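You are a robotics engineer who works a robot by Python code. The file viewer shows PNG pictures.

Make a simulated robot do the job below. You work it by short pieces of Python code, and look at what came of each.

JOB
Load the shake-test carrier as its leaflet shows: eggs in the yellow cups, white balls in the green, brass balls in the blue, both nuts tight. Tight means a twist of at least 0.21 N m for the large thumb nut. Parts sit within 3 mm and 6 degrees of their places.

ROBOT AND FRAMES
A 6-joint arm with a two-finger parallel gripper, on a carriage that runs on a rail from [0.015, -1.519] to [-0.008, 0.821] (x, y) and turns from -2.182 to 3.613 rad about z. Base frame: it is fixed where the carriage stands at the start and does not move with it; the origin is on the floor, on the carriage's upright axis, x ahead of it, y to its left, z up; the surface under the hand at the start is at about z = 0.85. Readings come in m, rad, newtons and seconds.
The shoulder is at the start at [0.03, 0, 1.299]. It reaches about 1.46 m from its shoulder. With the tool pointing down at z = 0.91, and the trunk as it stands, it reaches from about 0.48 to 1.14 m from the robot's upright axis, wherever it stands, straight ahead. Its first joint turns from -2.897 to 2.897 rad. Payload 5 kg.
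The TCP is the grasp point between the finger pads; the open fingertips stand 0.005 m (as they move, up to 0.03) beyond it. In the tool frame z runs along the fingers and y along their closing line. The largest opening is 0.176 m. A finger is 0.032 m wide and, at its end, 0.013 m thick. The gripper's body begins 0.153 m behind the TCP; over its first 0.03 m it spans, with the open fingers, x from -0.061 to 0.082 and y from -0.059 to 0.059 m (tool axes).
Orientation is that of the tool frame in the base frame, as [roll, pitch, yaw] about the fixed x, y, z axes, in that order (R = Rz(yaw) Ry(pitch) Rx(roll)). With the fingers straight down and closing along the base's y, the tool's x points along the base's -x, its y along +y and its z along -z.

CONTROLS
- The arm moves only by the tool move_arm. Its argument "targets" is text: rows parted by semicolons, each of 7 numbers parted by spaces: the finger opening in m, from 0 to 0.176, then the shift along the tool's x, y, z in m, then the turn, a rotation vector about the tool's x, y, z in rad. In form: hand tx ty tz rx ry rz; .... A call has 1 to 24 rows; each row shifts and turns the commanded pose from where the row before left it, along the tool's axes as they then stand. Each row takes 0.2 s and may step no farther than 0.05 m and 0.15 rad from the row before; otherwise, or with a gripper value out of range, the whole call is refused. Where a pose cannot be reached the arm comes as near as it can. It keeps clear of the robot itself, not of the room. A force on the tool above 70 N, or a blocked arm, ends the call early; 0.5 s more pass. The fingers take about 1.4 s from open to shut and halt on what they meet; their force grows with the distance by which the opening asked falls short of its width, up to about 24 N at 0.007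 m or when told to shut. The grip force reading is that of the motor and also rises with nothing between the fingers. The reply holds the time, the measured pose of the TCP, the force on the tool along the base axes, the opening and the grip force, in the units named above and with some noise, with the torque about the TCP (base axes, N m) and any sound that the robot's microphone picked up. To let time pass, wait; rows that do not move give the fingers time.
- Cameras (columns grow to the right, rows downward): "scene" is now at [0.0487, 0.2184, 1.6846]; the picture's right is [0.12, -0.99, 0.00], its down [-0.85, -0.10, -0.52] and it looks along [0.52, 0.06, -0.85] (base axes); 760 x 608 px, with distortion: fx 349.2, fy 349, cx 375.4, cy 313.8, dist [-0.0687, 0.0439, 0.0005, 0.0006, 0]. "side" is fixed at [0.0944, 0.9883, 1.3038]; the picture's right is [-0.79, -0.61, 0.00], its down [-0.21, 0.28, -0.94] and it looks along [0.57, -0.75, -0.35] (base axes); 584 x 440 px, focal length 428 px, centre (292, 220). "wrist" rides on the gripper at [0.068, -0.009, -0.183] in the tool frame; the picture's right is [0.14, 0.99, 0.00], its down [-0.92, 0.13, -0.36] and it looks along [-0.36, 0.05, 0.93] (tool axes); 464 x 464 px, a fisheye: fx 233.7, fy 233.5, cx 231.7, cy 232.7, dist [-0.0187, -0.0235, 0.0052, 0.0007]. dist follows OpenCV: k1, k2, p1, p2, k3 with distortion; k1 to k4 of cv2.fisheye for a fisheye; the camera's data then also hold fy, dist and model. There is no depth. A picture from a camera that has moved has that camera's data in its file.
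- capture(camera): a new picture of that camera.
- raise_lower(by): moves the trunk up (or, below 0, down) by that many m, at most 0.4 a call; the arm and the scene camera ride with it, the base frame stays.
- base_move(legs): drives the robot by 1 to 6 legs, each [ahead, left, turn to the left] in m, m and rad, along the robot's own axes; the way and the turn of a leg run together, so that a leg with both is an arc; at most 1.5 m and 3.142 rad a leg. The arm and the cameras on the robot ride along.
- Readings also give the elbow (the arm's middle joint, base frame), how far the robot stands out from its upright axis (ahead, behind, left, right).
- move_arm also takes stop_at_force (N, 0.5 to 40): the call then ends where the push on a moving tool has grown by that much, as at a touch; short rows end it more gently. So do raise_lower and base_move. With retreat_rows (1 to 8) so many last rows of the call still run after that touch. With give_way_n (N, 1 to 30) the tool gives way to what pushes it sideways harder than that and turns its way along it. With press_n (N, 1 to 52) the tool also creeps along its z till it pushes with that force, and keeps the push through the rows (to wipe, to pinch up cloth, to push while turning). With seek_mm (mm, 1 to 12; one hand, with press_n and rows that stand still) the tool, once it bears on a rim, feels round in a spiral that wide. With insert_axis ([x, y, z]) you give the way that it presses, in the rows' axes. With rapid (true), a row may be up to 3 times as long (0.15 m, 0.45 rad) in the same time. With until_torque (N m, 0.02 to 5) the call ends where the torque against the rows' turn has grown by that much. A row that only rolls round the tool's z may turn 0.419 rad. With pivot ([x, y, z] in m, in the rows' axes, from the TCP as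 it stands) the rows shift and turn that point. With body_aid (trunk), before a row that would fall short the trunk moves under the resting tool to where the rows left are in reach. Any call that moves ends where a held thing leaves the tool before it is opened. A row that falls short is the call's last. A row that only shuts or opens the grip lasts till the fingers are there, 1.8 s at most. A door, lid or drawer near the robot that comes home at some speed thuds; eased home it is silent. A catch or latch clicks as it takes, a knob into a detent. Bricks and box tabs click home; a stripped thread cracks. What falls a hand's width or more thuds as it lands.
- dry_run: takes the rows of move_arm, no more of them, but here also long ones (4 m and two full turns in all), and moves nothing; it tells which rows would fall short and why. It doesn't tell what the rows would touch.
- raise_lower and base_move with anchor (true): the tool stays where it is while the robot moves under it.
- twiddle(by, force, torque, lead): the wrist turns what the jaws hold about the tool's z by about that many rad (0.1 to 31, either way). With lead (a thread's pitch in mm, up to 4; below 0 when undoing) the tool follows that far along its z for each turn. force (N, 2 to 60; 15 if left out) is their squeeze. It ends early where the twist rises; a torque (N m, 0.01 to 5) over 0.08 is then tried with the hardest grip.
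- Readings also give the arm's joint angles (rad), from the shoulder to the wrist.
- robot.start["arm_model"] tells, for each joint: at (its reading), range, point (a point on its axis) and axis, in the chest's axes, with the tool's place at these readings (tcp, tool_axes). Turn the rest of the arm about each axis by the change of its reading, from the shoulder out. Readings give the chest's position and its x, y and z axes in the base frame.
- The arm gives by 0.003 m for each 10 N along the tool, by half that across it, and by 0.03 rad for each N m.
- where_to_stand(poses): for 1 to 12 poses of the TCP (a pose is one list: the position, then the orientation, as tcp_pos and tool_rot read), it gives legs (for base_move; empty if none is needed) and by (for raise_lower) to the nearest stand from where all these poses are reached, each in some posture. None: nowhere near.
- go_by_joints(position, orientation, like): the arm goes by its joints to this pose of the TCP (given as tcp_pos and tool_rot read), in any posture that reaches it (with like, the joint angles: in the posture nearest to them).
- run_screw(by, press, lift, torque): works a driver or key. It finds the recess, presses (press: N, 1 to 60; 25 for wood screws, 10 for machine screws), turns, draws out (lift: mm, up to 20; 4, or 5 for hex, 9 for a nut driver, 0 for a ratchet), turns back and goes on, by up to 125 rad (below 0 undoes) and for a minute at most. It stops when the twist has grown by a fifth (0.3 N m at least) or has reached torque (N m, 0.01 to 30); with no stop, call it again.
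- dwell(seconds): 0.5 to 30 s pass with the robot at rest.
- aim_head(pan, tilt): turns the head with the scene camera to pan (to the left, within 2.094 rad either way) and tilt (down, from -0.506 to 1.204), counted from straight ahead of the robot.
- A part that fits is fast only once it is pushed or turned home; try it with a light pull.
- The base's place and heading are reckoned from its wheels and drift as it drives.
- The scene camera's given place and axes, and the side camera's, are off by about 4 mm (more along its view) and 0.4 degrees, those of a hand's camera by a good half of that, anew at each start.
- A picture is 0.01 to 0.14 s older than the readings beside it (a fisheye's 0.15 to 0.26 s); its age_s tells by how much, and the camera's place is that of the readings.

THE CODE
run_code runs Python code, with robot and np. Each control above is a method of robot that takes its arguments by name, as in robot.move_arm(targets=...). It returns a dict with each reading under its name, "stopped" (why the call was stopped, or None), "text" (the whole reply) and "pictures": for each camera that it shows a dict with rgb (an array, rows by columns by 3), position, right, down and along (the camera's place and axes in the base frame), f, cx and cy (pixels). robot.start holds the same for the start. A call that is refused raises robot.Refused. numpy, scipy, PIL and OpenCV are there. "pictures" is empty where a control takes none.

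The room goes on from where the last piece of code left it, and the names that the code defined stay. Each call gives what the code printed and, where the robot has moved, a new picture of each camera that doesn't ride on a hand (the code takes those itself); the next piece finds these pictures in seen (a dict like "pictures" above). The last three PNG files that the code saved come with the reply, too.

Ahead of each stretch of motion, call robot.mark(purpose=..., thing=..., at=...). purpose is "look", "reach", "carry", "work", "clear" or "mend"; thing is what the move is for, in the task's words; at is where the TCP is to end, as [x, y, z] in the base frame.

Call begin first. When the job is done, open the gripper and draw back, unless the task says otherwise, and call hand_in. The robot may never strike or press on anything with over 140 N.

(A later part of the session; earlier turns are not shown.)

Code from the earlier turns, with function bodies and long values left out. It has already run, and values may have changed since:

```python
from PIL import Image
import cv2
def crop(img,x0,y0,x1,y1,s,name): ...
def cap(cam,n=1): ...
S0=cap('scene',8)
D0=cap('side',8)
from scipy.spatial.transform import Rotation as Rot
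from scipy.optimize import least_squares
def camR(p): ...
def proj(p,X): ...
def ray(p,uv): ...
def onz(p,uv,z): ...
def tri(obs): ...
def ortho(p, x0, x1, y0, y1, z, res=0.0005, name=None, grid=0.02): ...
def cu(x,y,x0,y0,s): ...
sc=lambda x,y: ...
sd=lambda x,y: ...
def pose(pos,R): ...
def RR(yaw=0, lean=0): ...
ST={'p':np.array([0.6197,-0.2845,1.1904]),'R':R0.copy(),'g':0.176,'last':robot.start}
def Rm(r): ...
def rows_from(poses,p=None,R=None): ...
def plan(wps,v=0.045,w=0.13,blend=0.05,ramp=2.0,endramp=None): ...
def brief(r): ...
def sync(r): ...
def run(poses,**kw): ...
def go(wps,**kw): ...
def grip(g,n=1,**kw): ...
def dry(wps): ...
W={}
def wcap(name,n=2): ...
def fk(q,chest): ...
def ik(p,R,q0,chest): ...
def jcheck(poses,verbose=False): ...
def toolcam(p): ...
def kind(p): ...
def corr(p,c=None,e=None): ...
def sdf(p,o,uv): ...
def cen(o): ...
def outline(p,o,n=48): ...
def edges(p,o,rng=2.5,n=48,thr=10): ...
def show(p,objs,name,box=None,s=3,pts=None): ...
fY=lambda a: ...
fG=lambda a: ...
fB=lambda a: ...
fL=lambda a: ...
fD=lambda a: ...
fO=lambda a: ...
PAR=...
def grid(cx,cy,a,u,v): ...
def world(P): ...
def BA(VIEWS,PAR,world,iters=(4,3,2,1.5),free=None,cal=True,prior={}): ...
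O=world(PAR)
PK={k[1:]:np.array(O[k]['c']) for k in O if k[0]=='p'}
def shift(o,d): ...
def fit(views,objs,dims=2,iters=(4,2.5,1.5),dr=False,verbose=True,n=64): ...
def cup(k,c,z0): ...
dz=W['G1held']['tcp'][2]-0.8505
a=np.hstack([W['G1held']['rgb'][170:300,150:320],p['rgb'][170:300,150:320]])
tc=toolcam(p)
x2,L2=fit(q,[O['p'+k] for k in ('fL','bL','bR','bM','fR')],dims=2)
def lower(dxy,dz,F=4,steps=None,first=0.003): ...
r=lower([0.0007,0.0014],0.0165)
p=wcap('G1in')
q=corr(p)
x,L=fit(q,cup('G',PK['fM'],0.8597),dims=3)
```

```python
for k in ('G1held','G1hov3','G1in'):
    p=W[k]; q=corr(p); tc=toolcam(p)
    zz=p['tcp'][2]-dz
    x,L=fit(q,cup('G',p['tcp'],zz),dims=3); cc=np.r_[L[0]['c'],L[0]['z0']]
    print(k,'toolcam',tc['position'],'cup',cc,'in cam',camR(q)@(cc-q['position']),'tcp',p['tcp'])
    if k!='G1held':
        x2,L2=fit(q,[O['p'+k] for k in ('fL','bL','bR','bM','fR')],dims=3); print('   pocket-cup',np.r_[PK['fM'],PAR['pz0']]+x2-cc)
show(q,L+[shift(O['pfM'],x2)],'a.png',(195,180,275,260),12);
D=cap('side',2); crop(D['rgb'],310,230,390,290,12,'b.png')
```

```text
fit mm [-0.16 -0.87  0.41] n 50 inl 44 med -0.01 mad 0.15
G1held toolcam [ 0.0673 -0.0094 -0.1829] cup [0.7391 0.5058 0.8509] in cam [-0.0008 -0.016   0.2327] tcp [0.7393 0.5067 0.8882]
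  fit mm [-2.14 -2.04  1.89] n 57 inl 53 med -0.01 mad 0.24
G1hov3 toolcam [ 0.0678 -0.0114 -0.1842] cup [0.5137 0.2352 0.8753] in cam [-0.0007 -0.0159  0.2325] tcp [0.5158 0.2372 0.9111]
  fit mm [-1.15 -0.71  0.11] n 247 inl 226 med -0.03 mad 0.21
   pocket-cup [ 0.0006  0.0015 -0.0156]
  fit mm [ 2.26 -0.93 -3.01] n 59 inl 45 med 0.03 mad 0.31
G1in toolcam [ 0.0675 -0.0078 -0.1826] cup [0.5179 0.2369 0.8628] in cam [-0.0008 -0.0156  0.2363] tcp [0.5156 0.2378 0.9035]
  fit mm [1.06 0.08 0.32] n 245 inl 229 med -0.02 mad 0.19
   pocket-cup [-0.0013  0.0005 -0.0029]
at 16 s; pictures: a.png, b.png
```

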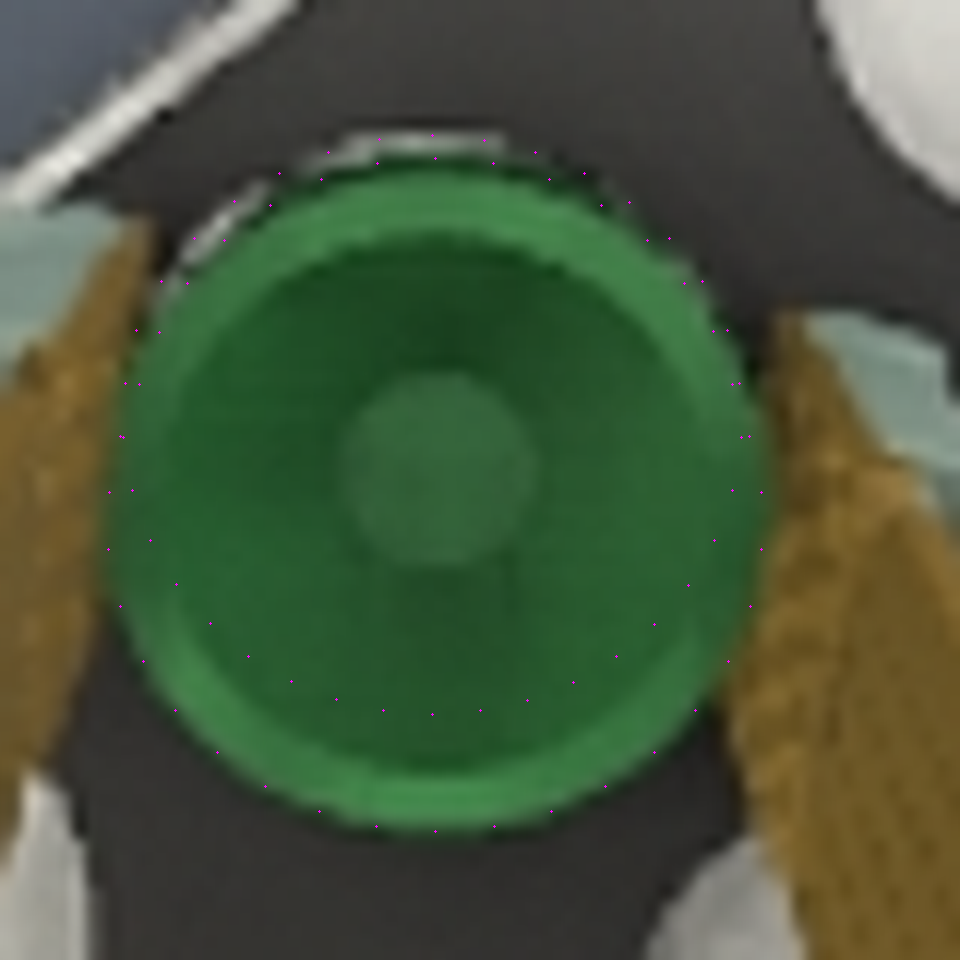

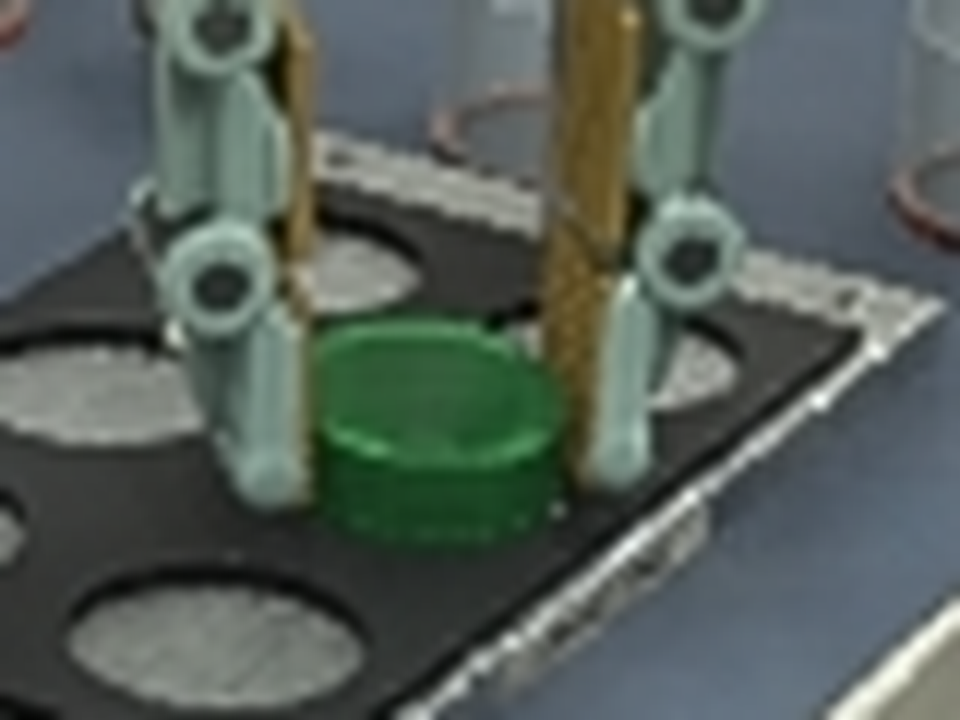

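```python
robot.mark(purpose='work',thing='green cup',at=[*PK['fM'],0.898])
r=grip(ST['g'],2,press_n=6,seek_mm=3); sync(r)
p=wcap('G1in2'); q=corr(p); tc=toolcam(p); print(tc['position'])
x2,L2=fit(q,[O['p'+k] for k in ('fL','bL','bR','bM','fR')],dims=3)
cc=q['position']+camR(q).T@np.array([-0.0008,-0.016,0.2326]); print('pocket-cup',np.r_[PK['fM'],PAR['pz0']]+x2-cc)
crop(p['rgb'],140,130,380,320,5,'a.png')
```

```text
t 23.4 tcp [0.5153, 0.236, 0.8989] err mm [-0.3 -1.8 -4.6] mrad [ 1.  4. -5.] F [-0.9, 0.7, -1.0] M [-0.02, 0.05, 0.0] w 0.0505 gf 12.6 stop stopped in row 2: it sank and bears again, or is held from two sides; the commanded pose is now the measured one
   > mean force: [-0.31, -0.95, 5.41]
   > joints allow a turn about the tool's z of: [1.745, -4.189]
   > the tool went since the first touch: [-0.0003, -0.0004, -0.003]
   > stopped in row 2: it sank and bears again, or is held from two sides; the commanded pose is now the measured one
[ 0.0683 -0.0078 -0.183 ]
  fit mm [ 0.26 -0.86 -0.47] n 246 inl 225 med -0.00 mad 0.24
pocket-cup [ 0.0003 -0.0004 -0.0027]
at 23 s; pictures: scene, side, a.png
```

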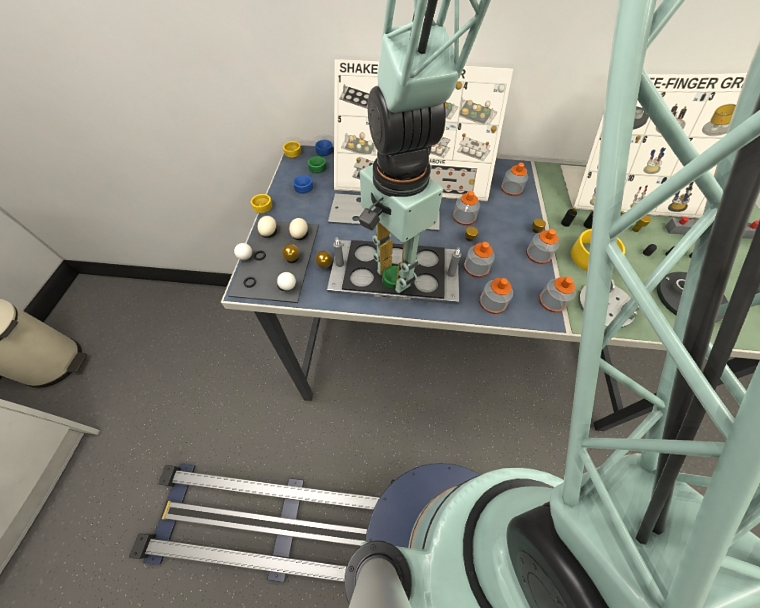

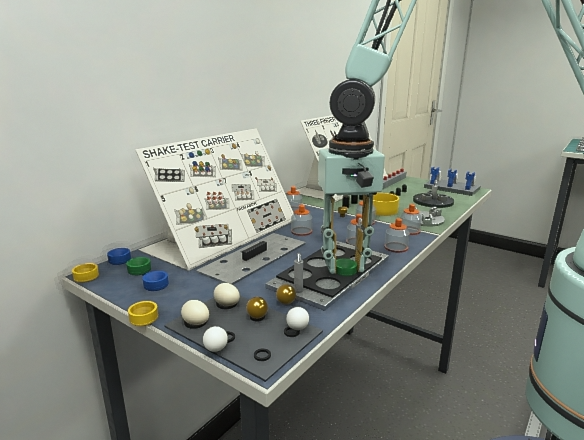

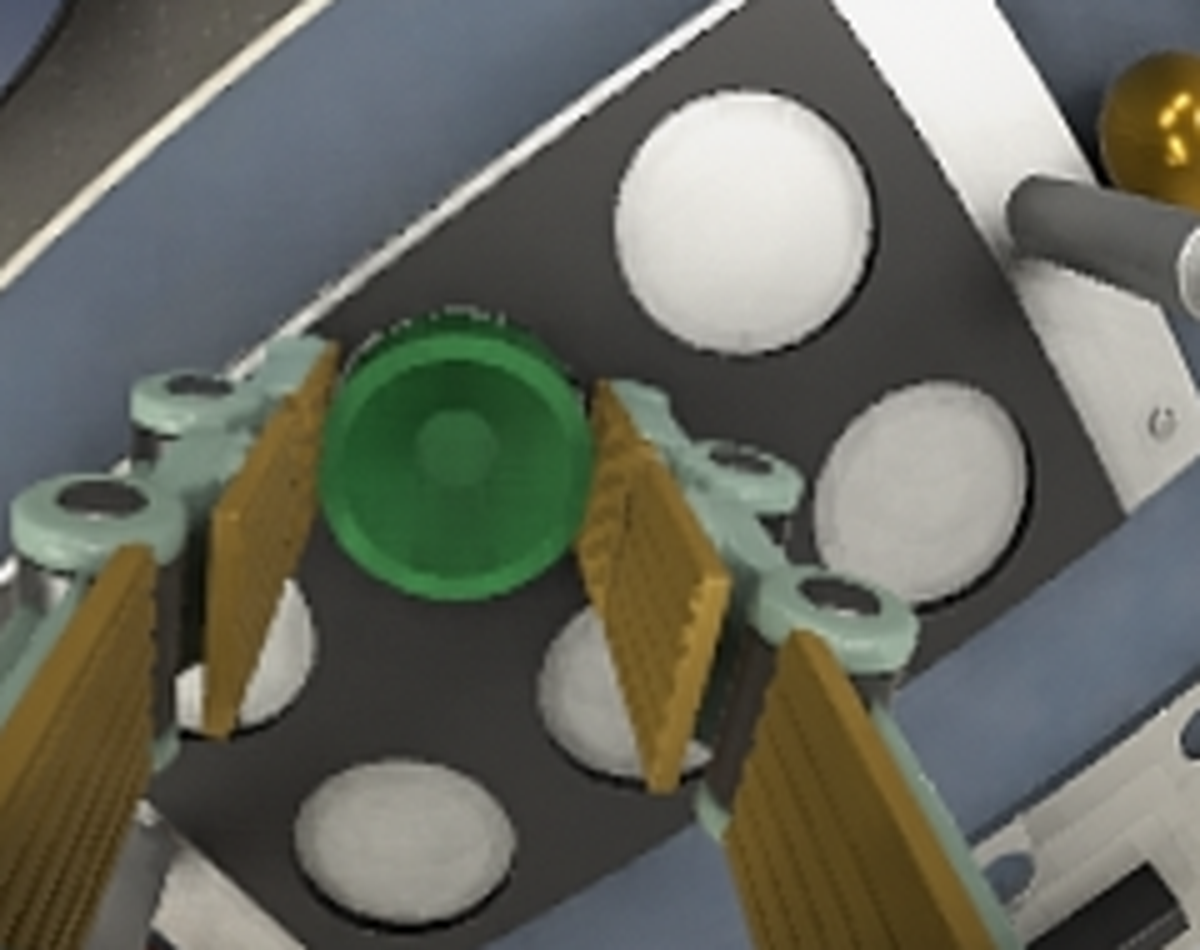

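```python
TL=tri([(corr(S0),cu(78,55,330,130,7)),(corr(D0),sd(258,117))])[0]; TR=tri([(corr(S0),cu(1118,122,330,130,7)),(corr(D0),sd(619,54))])[0]; BL=tri([(corr(S0),sc(402,240)),(corr(D0),sd(415,477))])[0]
print(TL,TR,BL)
def leaf(p,u0=0,u1=1,v0=0,v1=1,res=0.0004):
    ex=TR-TL; ey=BL-TL; us=np.arange(u0,u1,res/np.linalg.norm(ex)); vs=np.arange(v0,v1,res/np.linalg.norm(ey))
    VV,UU=np.meshgrid(vs,us,indexing='ij'); X=TL+UU.reshape(-1,1)*ex+VV.reshape(-1,1)*ey
    uv=proj(corr(p),X).reshape(UU.shape+(2,)).astype(np.float32); return cv2.remap(p['rgb'],uv[...,0],uv[...,1],cv2.INTER_LANCZOS4)
S3=cap('scene',6)
Image.fromarray(np.hstack([leaf(p,0,0.3,0.35,0.72,0.0003) for p in (S0,S3,D0)])).save('a.png')
D=cap('side',2); crop(D['rgb'],310,230,390,290,12,'b.png')
P5=TL+0.14*(TR-TL)+0.56*(BL-TL); print(P5)
def wristat(pos,R):
    tc=toolcam(W['over']); q=dict(tc); q['position']=np.array(pos)+R@tc['position']
    for k in ('right','down','along'): q[k]=R@tc[k]
    return q
for pos,R in (([0.78,0.47,1.0],RR(-45)),([0.76,0.45,1.02],RR(-45)),([0.78,0.46,1.02],RR(-45)),([0.8,0.5,1.0],RR(-45,15)),([0.82,0.52,0.98],RR(-45,18)),([0.85,0.54,0.96],RR(-45,18)),([0.76,0.46,0.98],RR(-45,18))):
    q=wristat(pos,R); print(pos,proj(q,P5)*2.8,np.linalg.norm(P5-q['position']))
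```

```text
[0.9629 0.4306 1.114 ] [0.9689 0.0128 1.1127] [0.8161 0.4294 0.853 ]
[0.8815 0.3714 0.9676]
[0.78, 0.47, 1.0] [[606.7076 910.8609]] 0.3009837975089026
[0.76, 0.45, 1.02] [[667.8201 888.5645]] 0.31787090076169294
[0.78, 0.46, 1.02] [[625.394  873.1523]] 0.31130527685300613
[0.8, 0.5, 1.0] [[540.3385 840.5194]] 0.3254912479206437
[0.82, 0.52, 0.98] [[479.0307 850.3758]] 0.3211401710107778
[0.85, 0.54, 0.96] [[396.7238 863.7764]] 0.3132205783174372
[0.76, 0.46, 0.98] [[654.2712 873.887 ]] 0.31842935291060875
at 23 s; pictures: a.png, b.png
```

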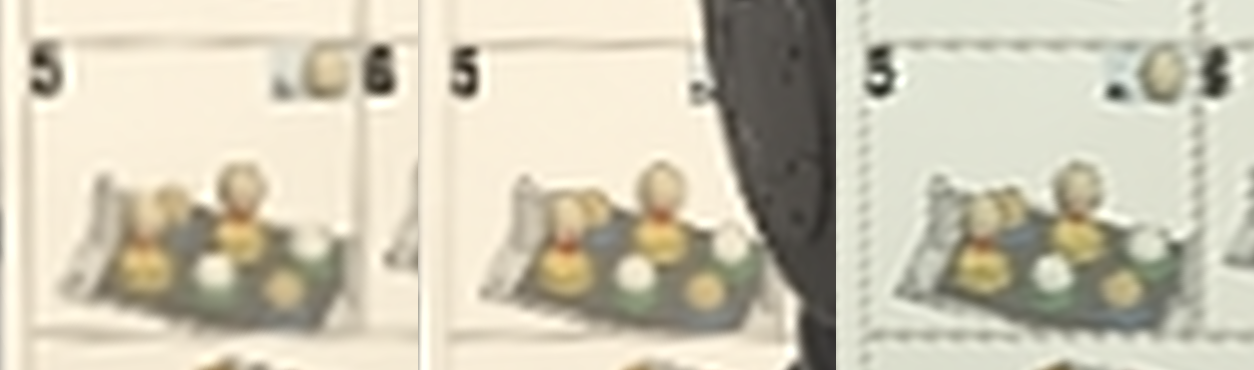

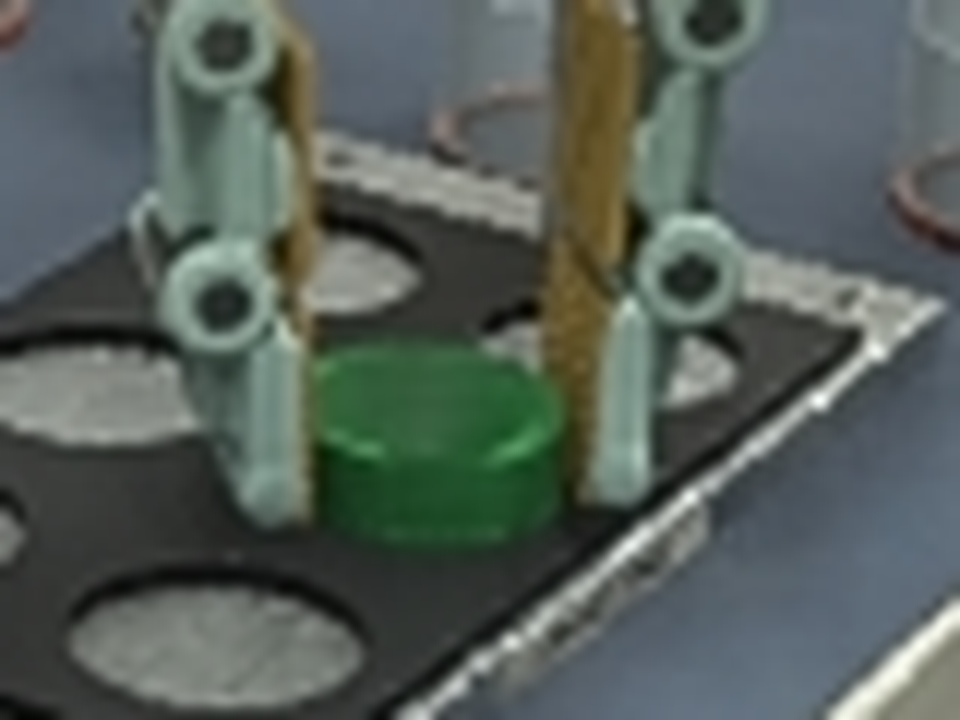

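```python
def sdf(p,o,uv):
    d=ray(p,uv); C=p['position']; t=o['t']
    if t=='sph':
        v=np.array(o['c'])-C; return np.linalg.norm(np.cross(d,v),axis=1)-o['r']
    c=np.array(o['c'][:2])
    if 'tilt' in o:
        Rt=Rot.from_rotvec([o['tilt'][0],o['tilt'][1],0]).as_matrix(); b=np.r_[c,o['z0']]; C=Rt.T@(C-b)+b; d=d@Rt
    s=d[:,:2]/d[:,2:3]
    A=C[:2]+s*(o['z0']-C[2])-c; B=C[:2]+s*(o['z1']-C[2])-c
    if t=='hole': return np.maximum(np.linalg.norm(A,axis=1),np.linalg.norm(B,axis=1))-o['r']
    E=B-A; u=np.clip(-(A*E).sum(1)/((E*E).sum(1)+1e-14),0,1)
    return np.linalg.norm(A+u[:,None]*E,axis=1)-o['r']
def resect(p,objs,verbose=True):
    q=corr(p); x,_=fit(q,objs,dims=3,verbose=verbose); q['position']=q['position']-x; return q
def fit5(views,o,iters=(3,2,1.5),n=64,sz=1):
    x=np.zeros(5)
    def mk(x):
        a=shift(o,x[:3]); a['tilt']=np.array(o.get('tilt',[0,0]))+x[3:]*20; return a
    for rng in iters:
        a=mk(x); E=[(q,*edges(q,a,rng,n)) for q in views]
        s=least_squares(lambda x:np.r_[np.concatenate([sdf(q,mk(x),pts)/gn for q,pts,gn in E]),x[2]/sz*0.3],x,loss='cauchy',f_scale=0.3,x_scale=0.001); x=s.x
    a=mk(x); print('  c',np.r_[a['c'],a['z0']],'tilt deg',np.degrees(a['tilt']),'n',len(s.fun),'inl',int((abs(s.fun)<0.5).sum())); return a
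q=resect(W['G1in2'],[O['p'+k] for k in ('fL','bL','bR','bM','fR')])
a=fit5([q,corr(D)],cup('G',PK['fM'],0.862)); print(PK['fM'])
show(q,[a,O['pfM']],'a.png',(195,180,275,260),12); show(corr(D),[a],'b.png',(320,240,380,285),16);
```

```text
fit mm [ 0.26 -0.86 -0.47] n 246 inl 225 med -0.00 mad 0.24
  c [0.5156 0.2378 0.8628] tilt deg [3.8949 2.0768] n 102 inl 89
[0.5155 0.2373]
at 23 s; pictures: a.png, b.png
```

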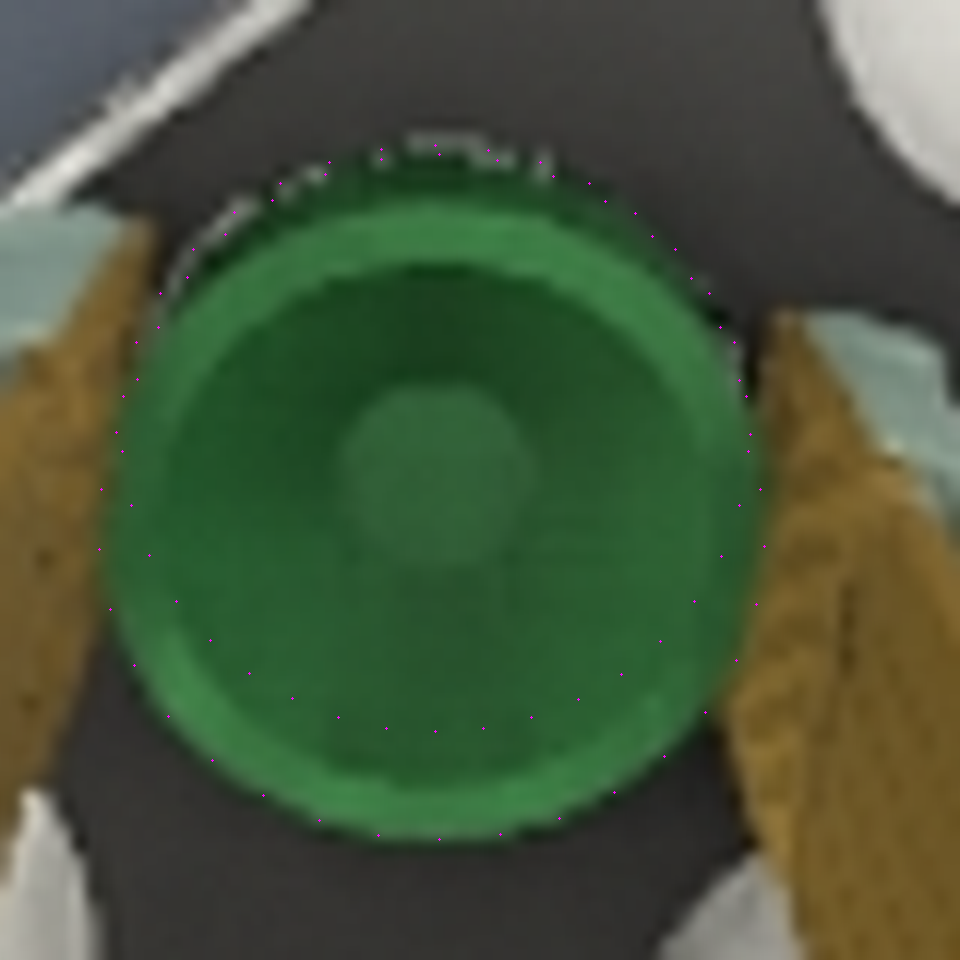

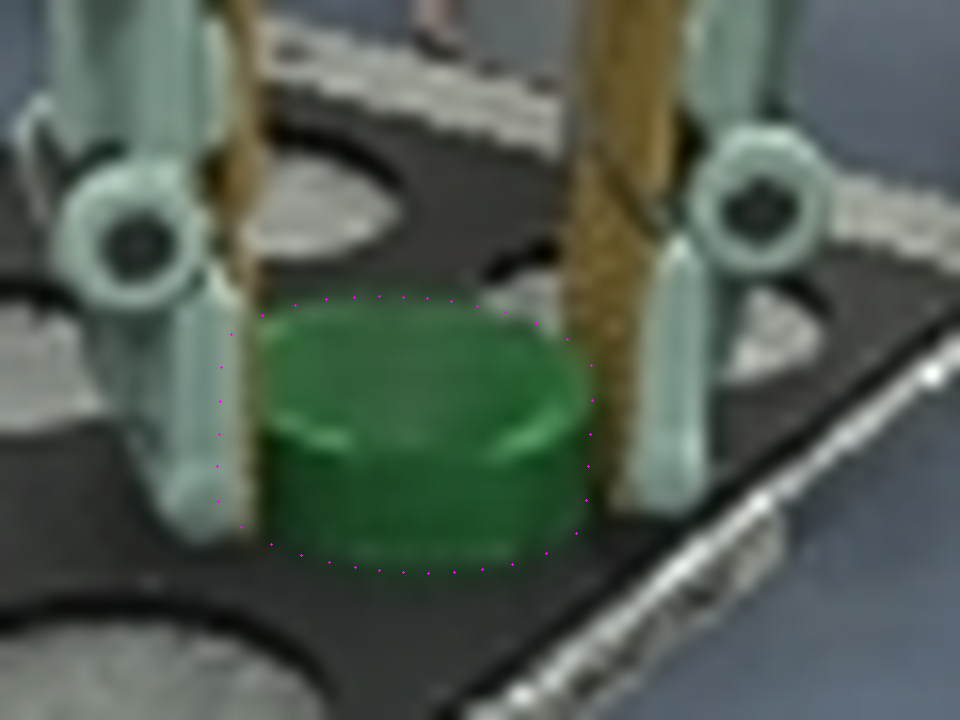

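```python
p0=ST['p'].copy()
r=run([(p0+[0.0003,-0.0005,-0.0003],ST['R'],0.045),(p0+[0.0006,-0.001,-0.0008],ST['R'],0.045),(p0+[0.0006,-0.001,-0.0008],ST['R'],0.045)])
robot.mark(purpose='clear',thing='green cup',at=list(ST['p']))
r=grip(0.068)
p=wcap('G1rel'); D=cap('side',2)
q=resect(p,[O['p'+k] for k in ('fL','bL','bR','bM','fR')])
a=fit5([q,corr(D)],cup('G',PK['fM'],0.861)); print(PK['fM'])
show(q,[a,O['pfM']],'a.png',(195,180,275,260),12); show(corr(D),[a],'b.png',(320,240,380,285),16);
```

```text
t 24.0 tcp [0.5154, 0.2359, 0.8989] err mm [-0.5  0.9  0.8] mrad [ 3. -0. -0.] F [-4.9, 3.5, 3.1] M [0.13, 0.03, -0.05] w 0.0505 gf 12.8 stop None
   > joints allow a turn about the tool's z of: [1.745, -4.189]
t 25.2 tcp [0.5152, 0.236, 0.8989] err mm [-0.7  1.   0.8] mrad [ 1. -1. -0.] F [0.1, -0.3, -0.1] M [0.02, -0.02, -0.01] w 0.0675 gf 0.1 stop None
   > mean force: [-0.09, 0.35, 0.35]
   > joints allow a turn about the tool's z of: [1.745, -4.189]
  fit mm [ 0.42 -0.76 -0.48] n 250 inl 239 med 0.02 mad 0.19
  c [0.5156 0.2384 0.8632] tilt deg [ 5.32  -0.069] n 104 inl 93
[0.5155 0.2373]
at 25 s; pictures: scene, side, a.png, b.png
```

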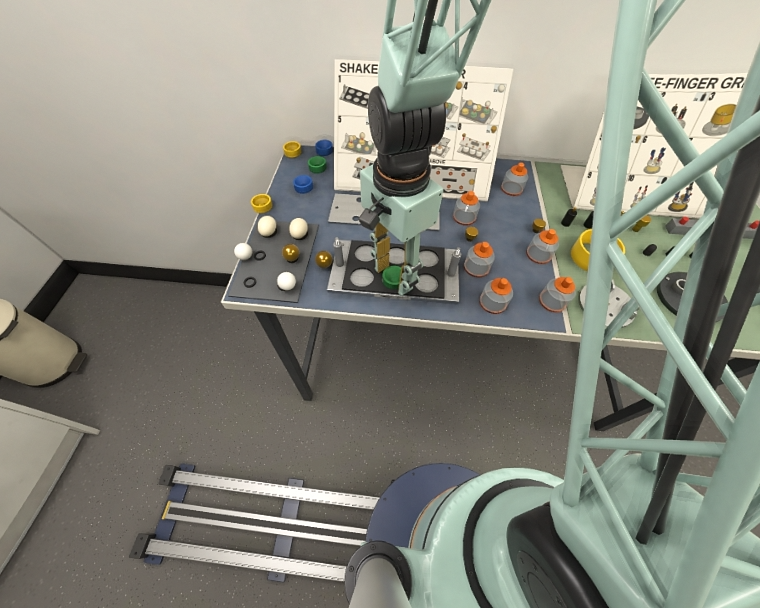

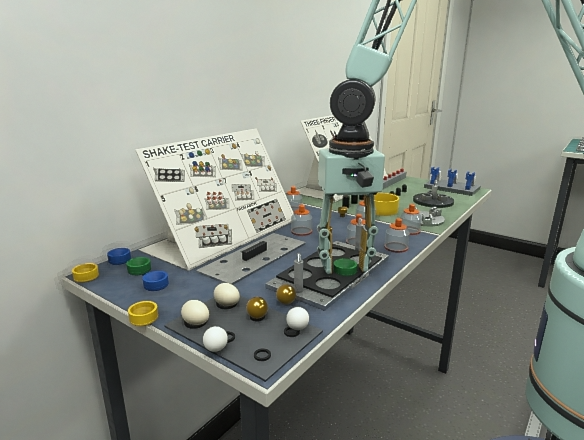

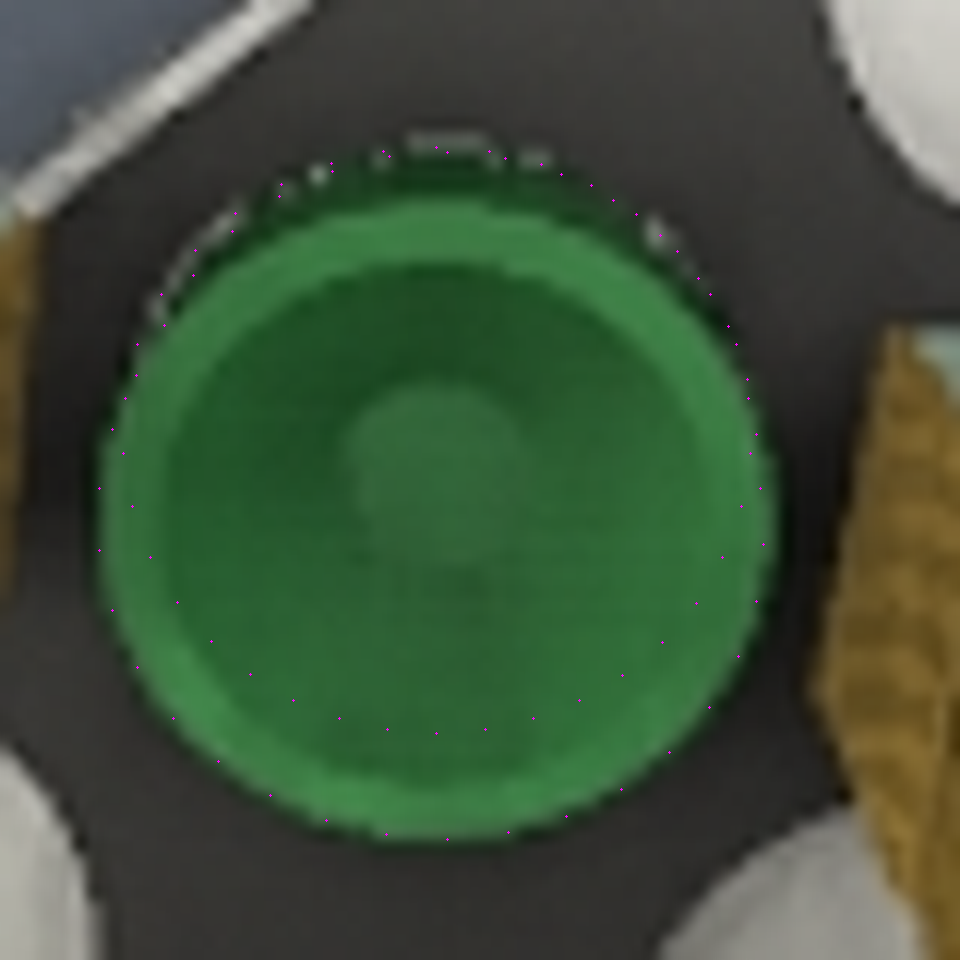

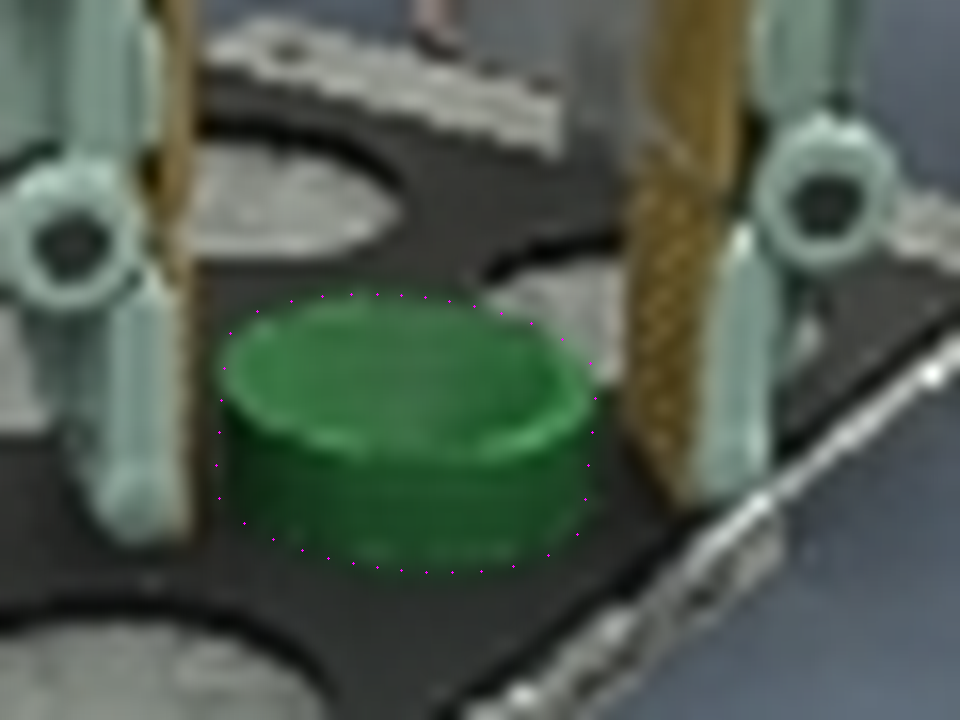

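```python
p=W['G1rel']
def padpts(tcp,R,w,tip=0.030):
    return np.array([tcp+R@np.array([sx*0.016,sy*w/2,tip]) for sx in (1,-1) for sy in (1,-1)])
pp=padpts(p['tcp'],p['R'],0.0675)
show(corr(D),[pp],'a.png',(320,240,380,285),16)
show(corr(p),[pp],'b.png',(180,180,290,260),10)
qq=corr(W['G1pre']); fit(qq,O['G1'],dr=True); fit(qq,O['Y1'],dr=True); fit(corr(W['G1held']),cup('G',W['G1held']['tcp'],0.8505),dr=True)
for k in ('fL','bL','bR'):
    fit(q,O['p'+k],dr=True)
    o=dict(O['p'+k]); o['f']=lambda a:(np.clip(a,0,255)/255).mean(-1)**2.2*255; fit(q,o,dr=True)
crop(p['rgb'],255,140,350,260,9,'c.png')
```

```text
fit mm [-0.07 -0.3  -0.13] n 64 inl 57 med 0.01 mad 0.38
  fit mm [-0.17 -0.43  0.15] n 62 inl 57 med -0.01 mad 0.18
  fit mm [-0.02 -0.95  0.07] n 50 inl 44 med 0.01 mad 0.16
  fit mm [ 0.04 -0.    0.01] n 64 inl 64 med -0.00 mad 0.19
  fit mm [-0.02 -0.02 -0.33] n 64 inl 64 med -0.01 mad 0.14
  fit mm [-0.03 -0.06  0.02] n 46 inl 45 med 0.00 mad 0.14
  fit mm [-0.11  0.02 -0.38] n 46 inl 44 med -0.00 mad 0.12
  fit mm [ 0.03 -0.06  0.01] n 64 inl 64 med -0.00 mad 0.23
  fit mm [-0.17  0.08 -0.46] n 64 inl 64 med -0.02 mad 0.17
at 25 s; pictures: a.png, b.png, c.png
```

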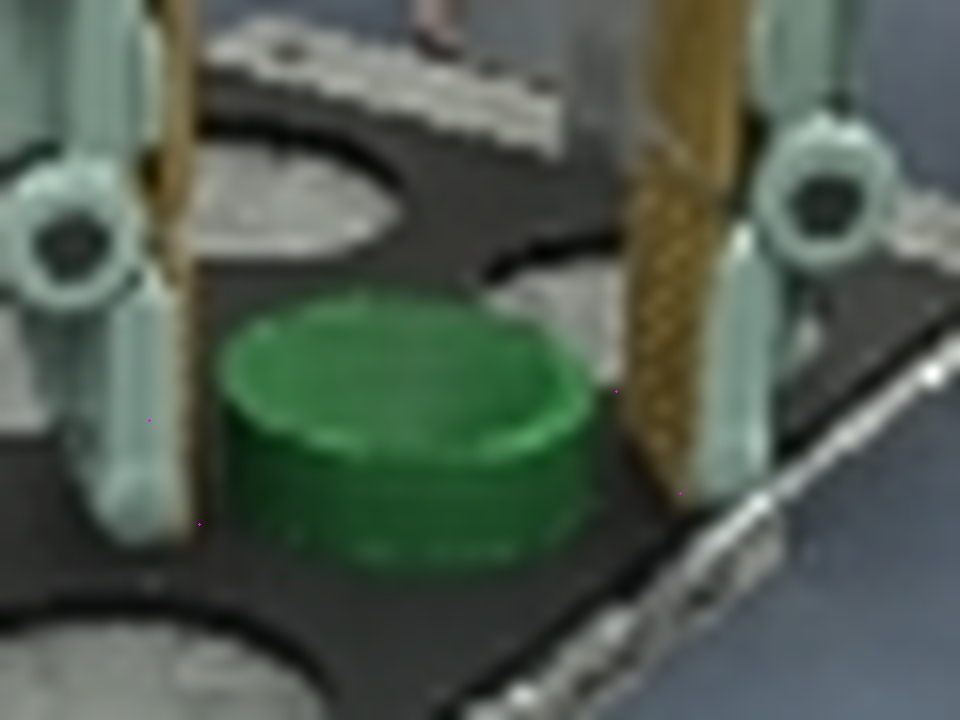

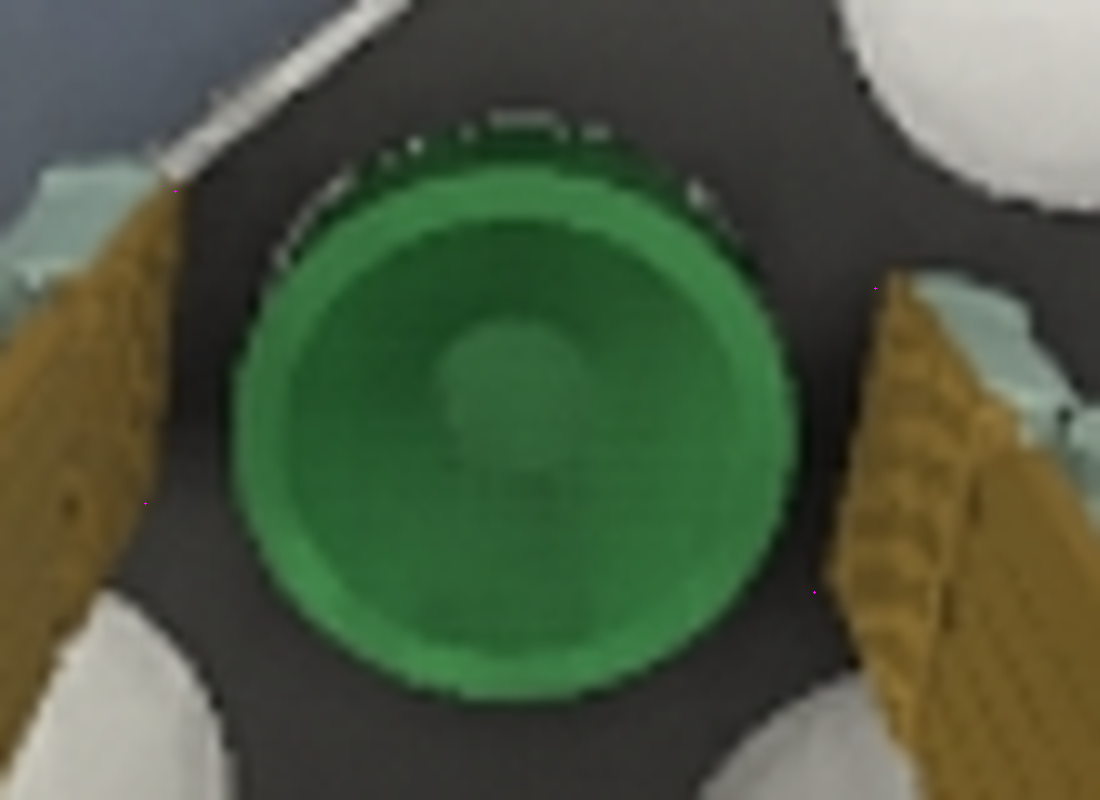

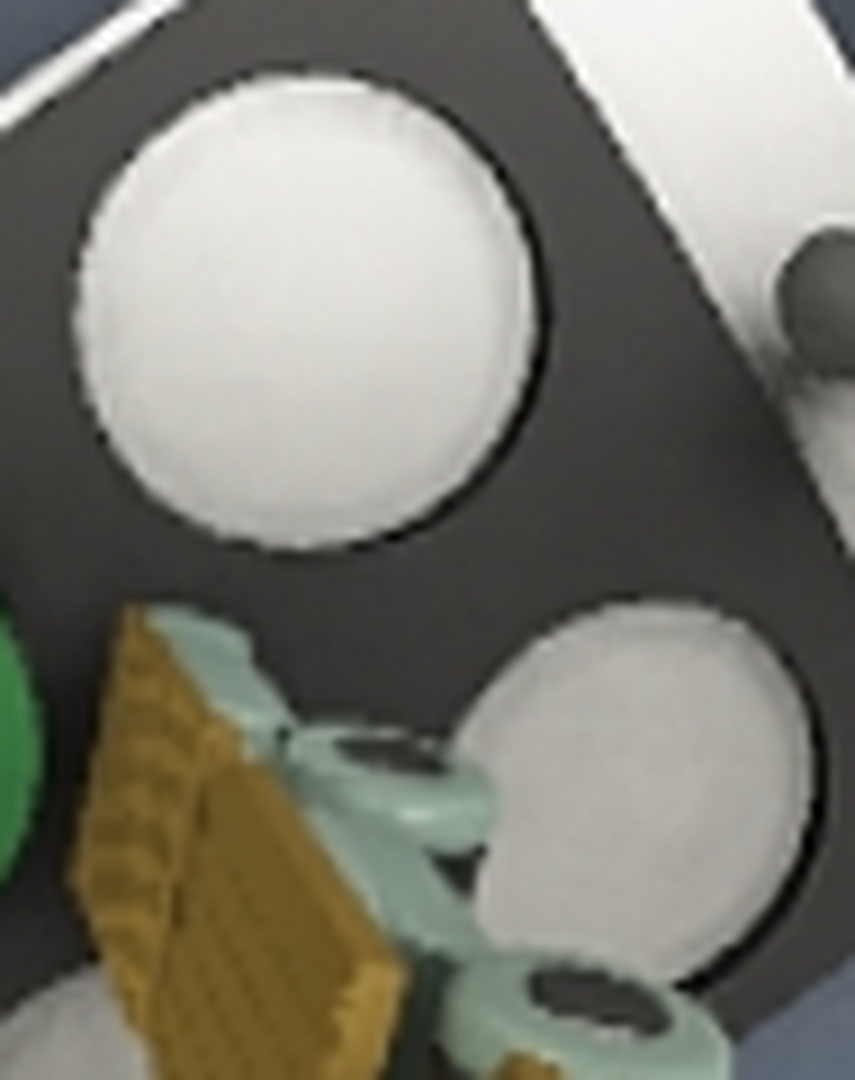

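```python
sync(ST['last'])
robot.mark(purpose='mend',thing='green cup',at=[*PK['fM'],0.903])
r=go([(ST['p']+[0,0,0.0045],RR(-8))])
r=grip(0.044); 
p=wcap('G1re'); D=cap('side',2)
q=resect(p,[O['p'+k] for k in ('fL','bL','bR','bM','fR')])
a=fit5([q,corr(D)],cup('G',PK['fM'],0.862)); print(PK['fM'])
show(q,[a,O['pfM']],'a.png',(195,180,275,260),12); show(corr(D),[a],'b.png',(320,240,380,285),16);
```

```text
t 27.3 tcp [0.5166, 0.2369, 0.9028] err mm [ 1.4  0.9 -0.6] mrad [ 1.  3. -1.] F [0.0, 0.2, -0.1] M [0.04, 0.04, 0.0] w 0.0675 gf 0.0 stop None
   > joints allow a turn about the tool's z of: [2.443, -3.491]
t 28.4 tcp [0.5165, 0.237, 0.9028] err mm [ 1.3  1.  -0.6] mrad [ 1.  3. -1.] F [-0.8, 0.7, -1.1] M [0.0, -0.03, -0.01] w 0.0519 gf 23.7 stop None
   > mean force: [-0.16, -0.16, 0.09]
   > joints allow a turn about the tool's z of: [2.443, -3.491]
  fit mm [ 0.05 -1.49  0.6 ] n 192 inl 176 med -0.01 mad 0.23
  c [0.5149 0.2378 0.8625] tilt deg [2.8414 4.8218] n 71 inl 62
[0.5155 0.2373]
at 28 s; pictures: scene, side, a.png, b.png
```

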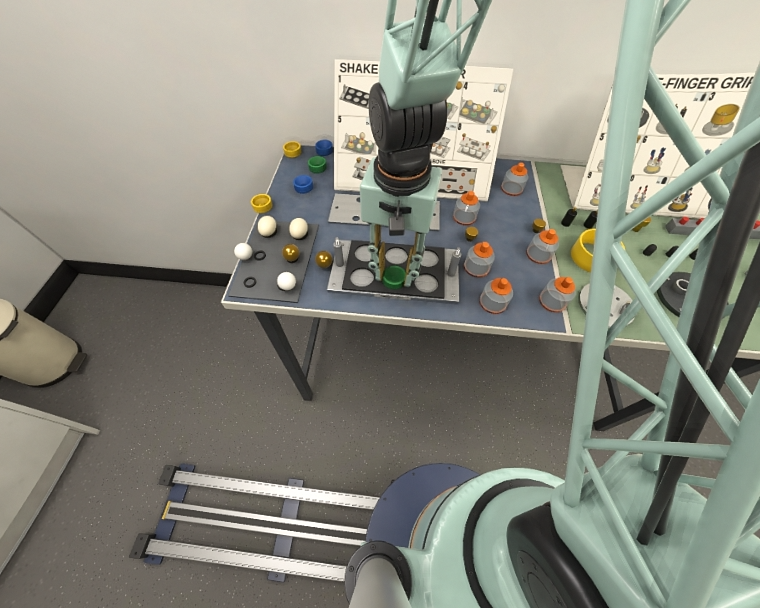

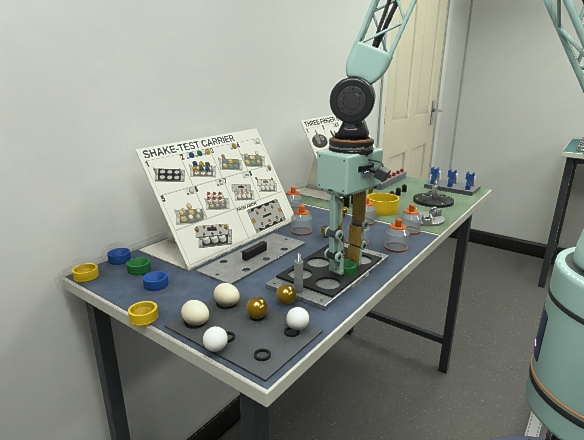

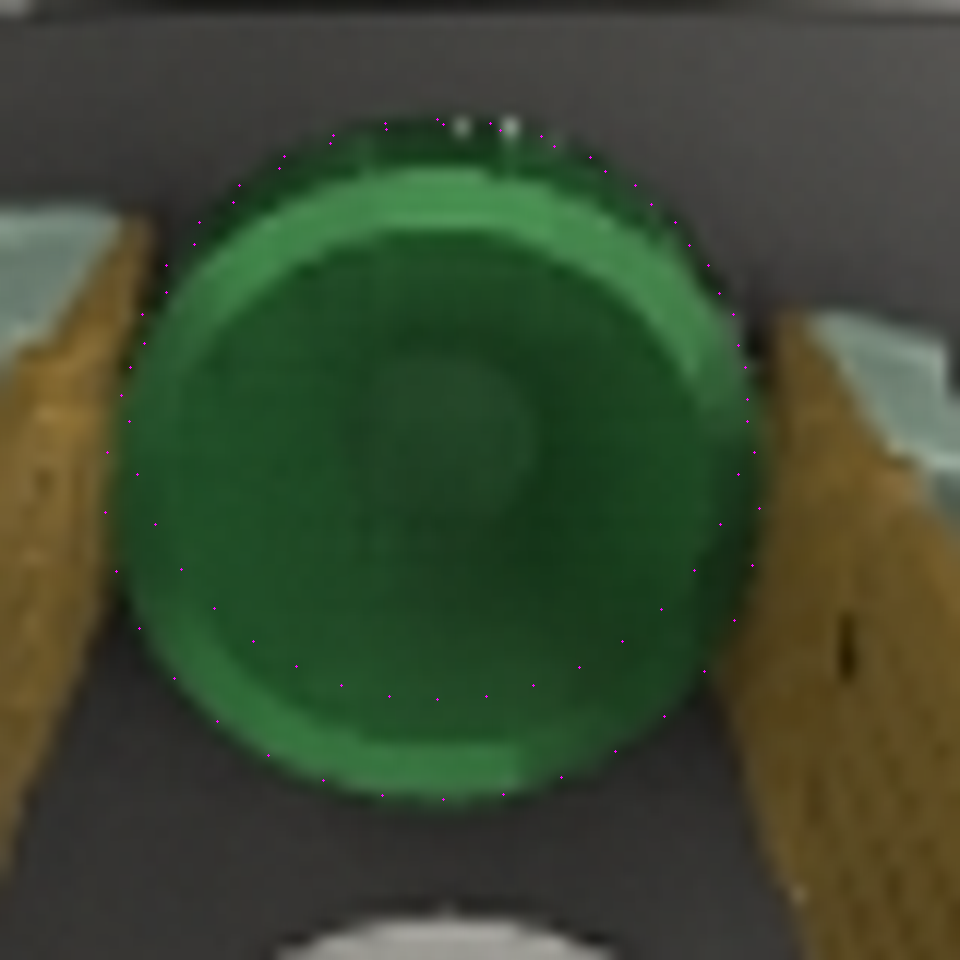

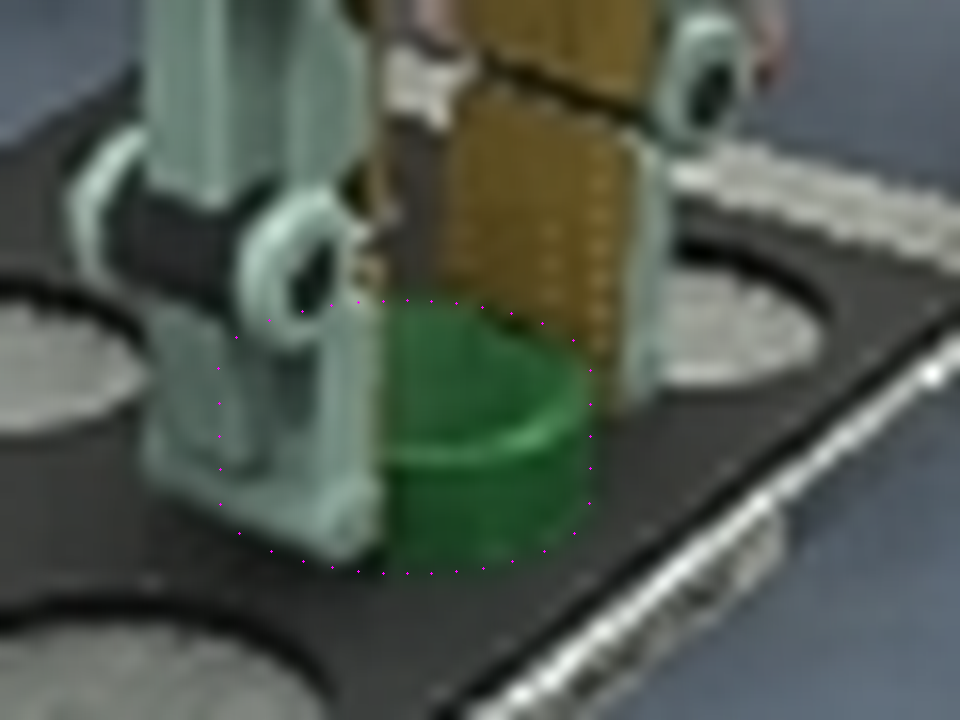

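```python
def twist(c,degs,dz=0):
    p0,Ra=ST['p'].copy(),ST['R'].copy(); out=[]; c=np.r_[c[:2],p0[2]]
    for i,a in enumerate(degs):
        Z=Rot.from_euler('z',a,degrees=True).as_matrix(); out.append((c+Z@(p0-c)-[0,0,dz*(i+1)/len(degs)],Z@Ra,ST['g']))
    return out
robot.mark(purpose='mend',thing='green cup',at=[*PK['fM'],0.900])
c=ST['p'][:2]+ST['R'][:2,0]*0.002
r=run(twist(c,[0,0,-2,-5,-8,-11,-14,-14,-14]),press_n=12); sync(r)
p=wcap('G1re2'); D=cap('side',2)
q=resect(p,[O['p'+k] for k in ('fL','bL','bR','bM','fR')])
a=fit5([q,corr(D)],cup('G',PK['fM'],0.861)); print(PK['fM'])
show(q,[a,O['pfM']],'a.png',(195,180,275,260),12); show(corr(D),[a],'b.png',(320,240,380,285),16);
```

```text
t 30.7 tcp [0.5166, 0.2369, 0.9025] err mm [ 1.5  1.4 -0.9] mrad [ 4. -0.  6.] F [-0.2, 3.3, 12.0] M [0.05, 0.01, 0.13] w 0.0519 gf 22.8 stop None
   > mean force: [-0.6, 1.3, 11.13]
   > joints allow a turn about the tool's z of: [2.094, -3.84]
  fit mm [1.23 0.14 0.4 ] n 240 inl 210 med 0.03 mad 0.25
  c [0.515  0.2379 0.8627] tilt deg [3.0376 3.8346] n 82 inl 70
[0.5155 0.2373]
at 31 s; pictures: scene, side, a.png, b.png
```

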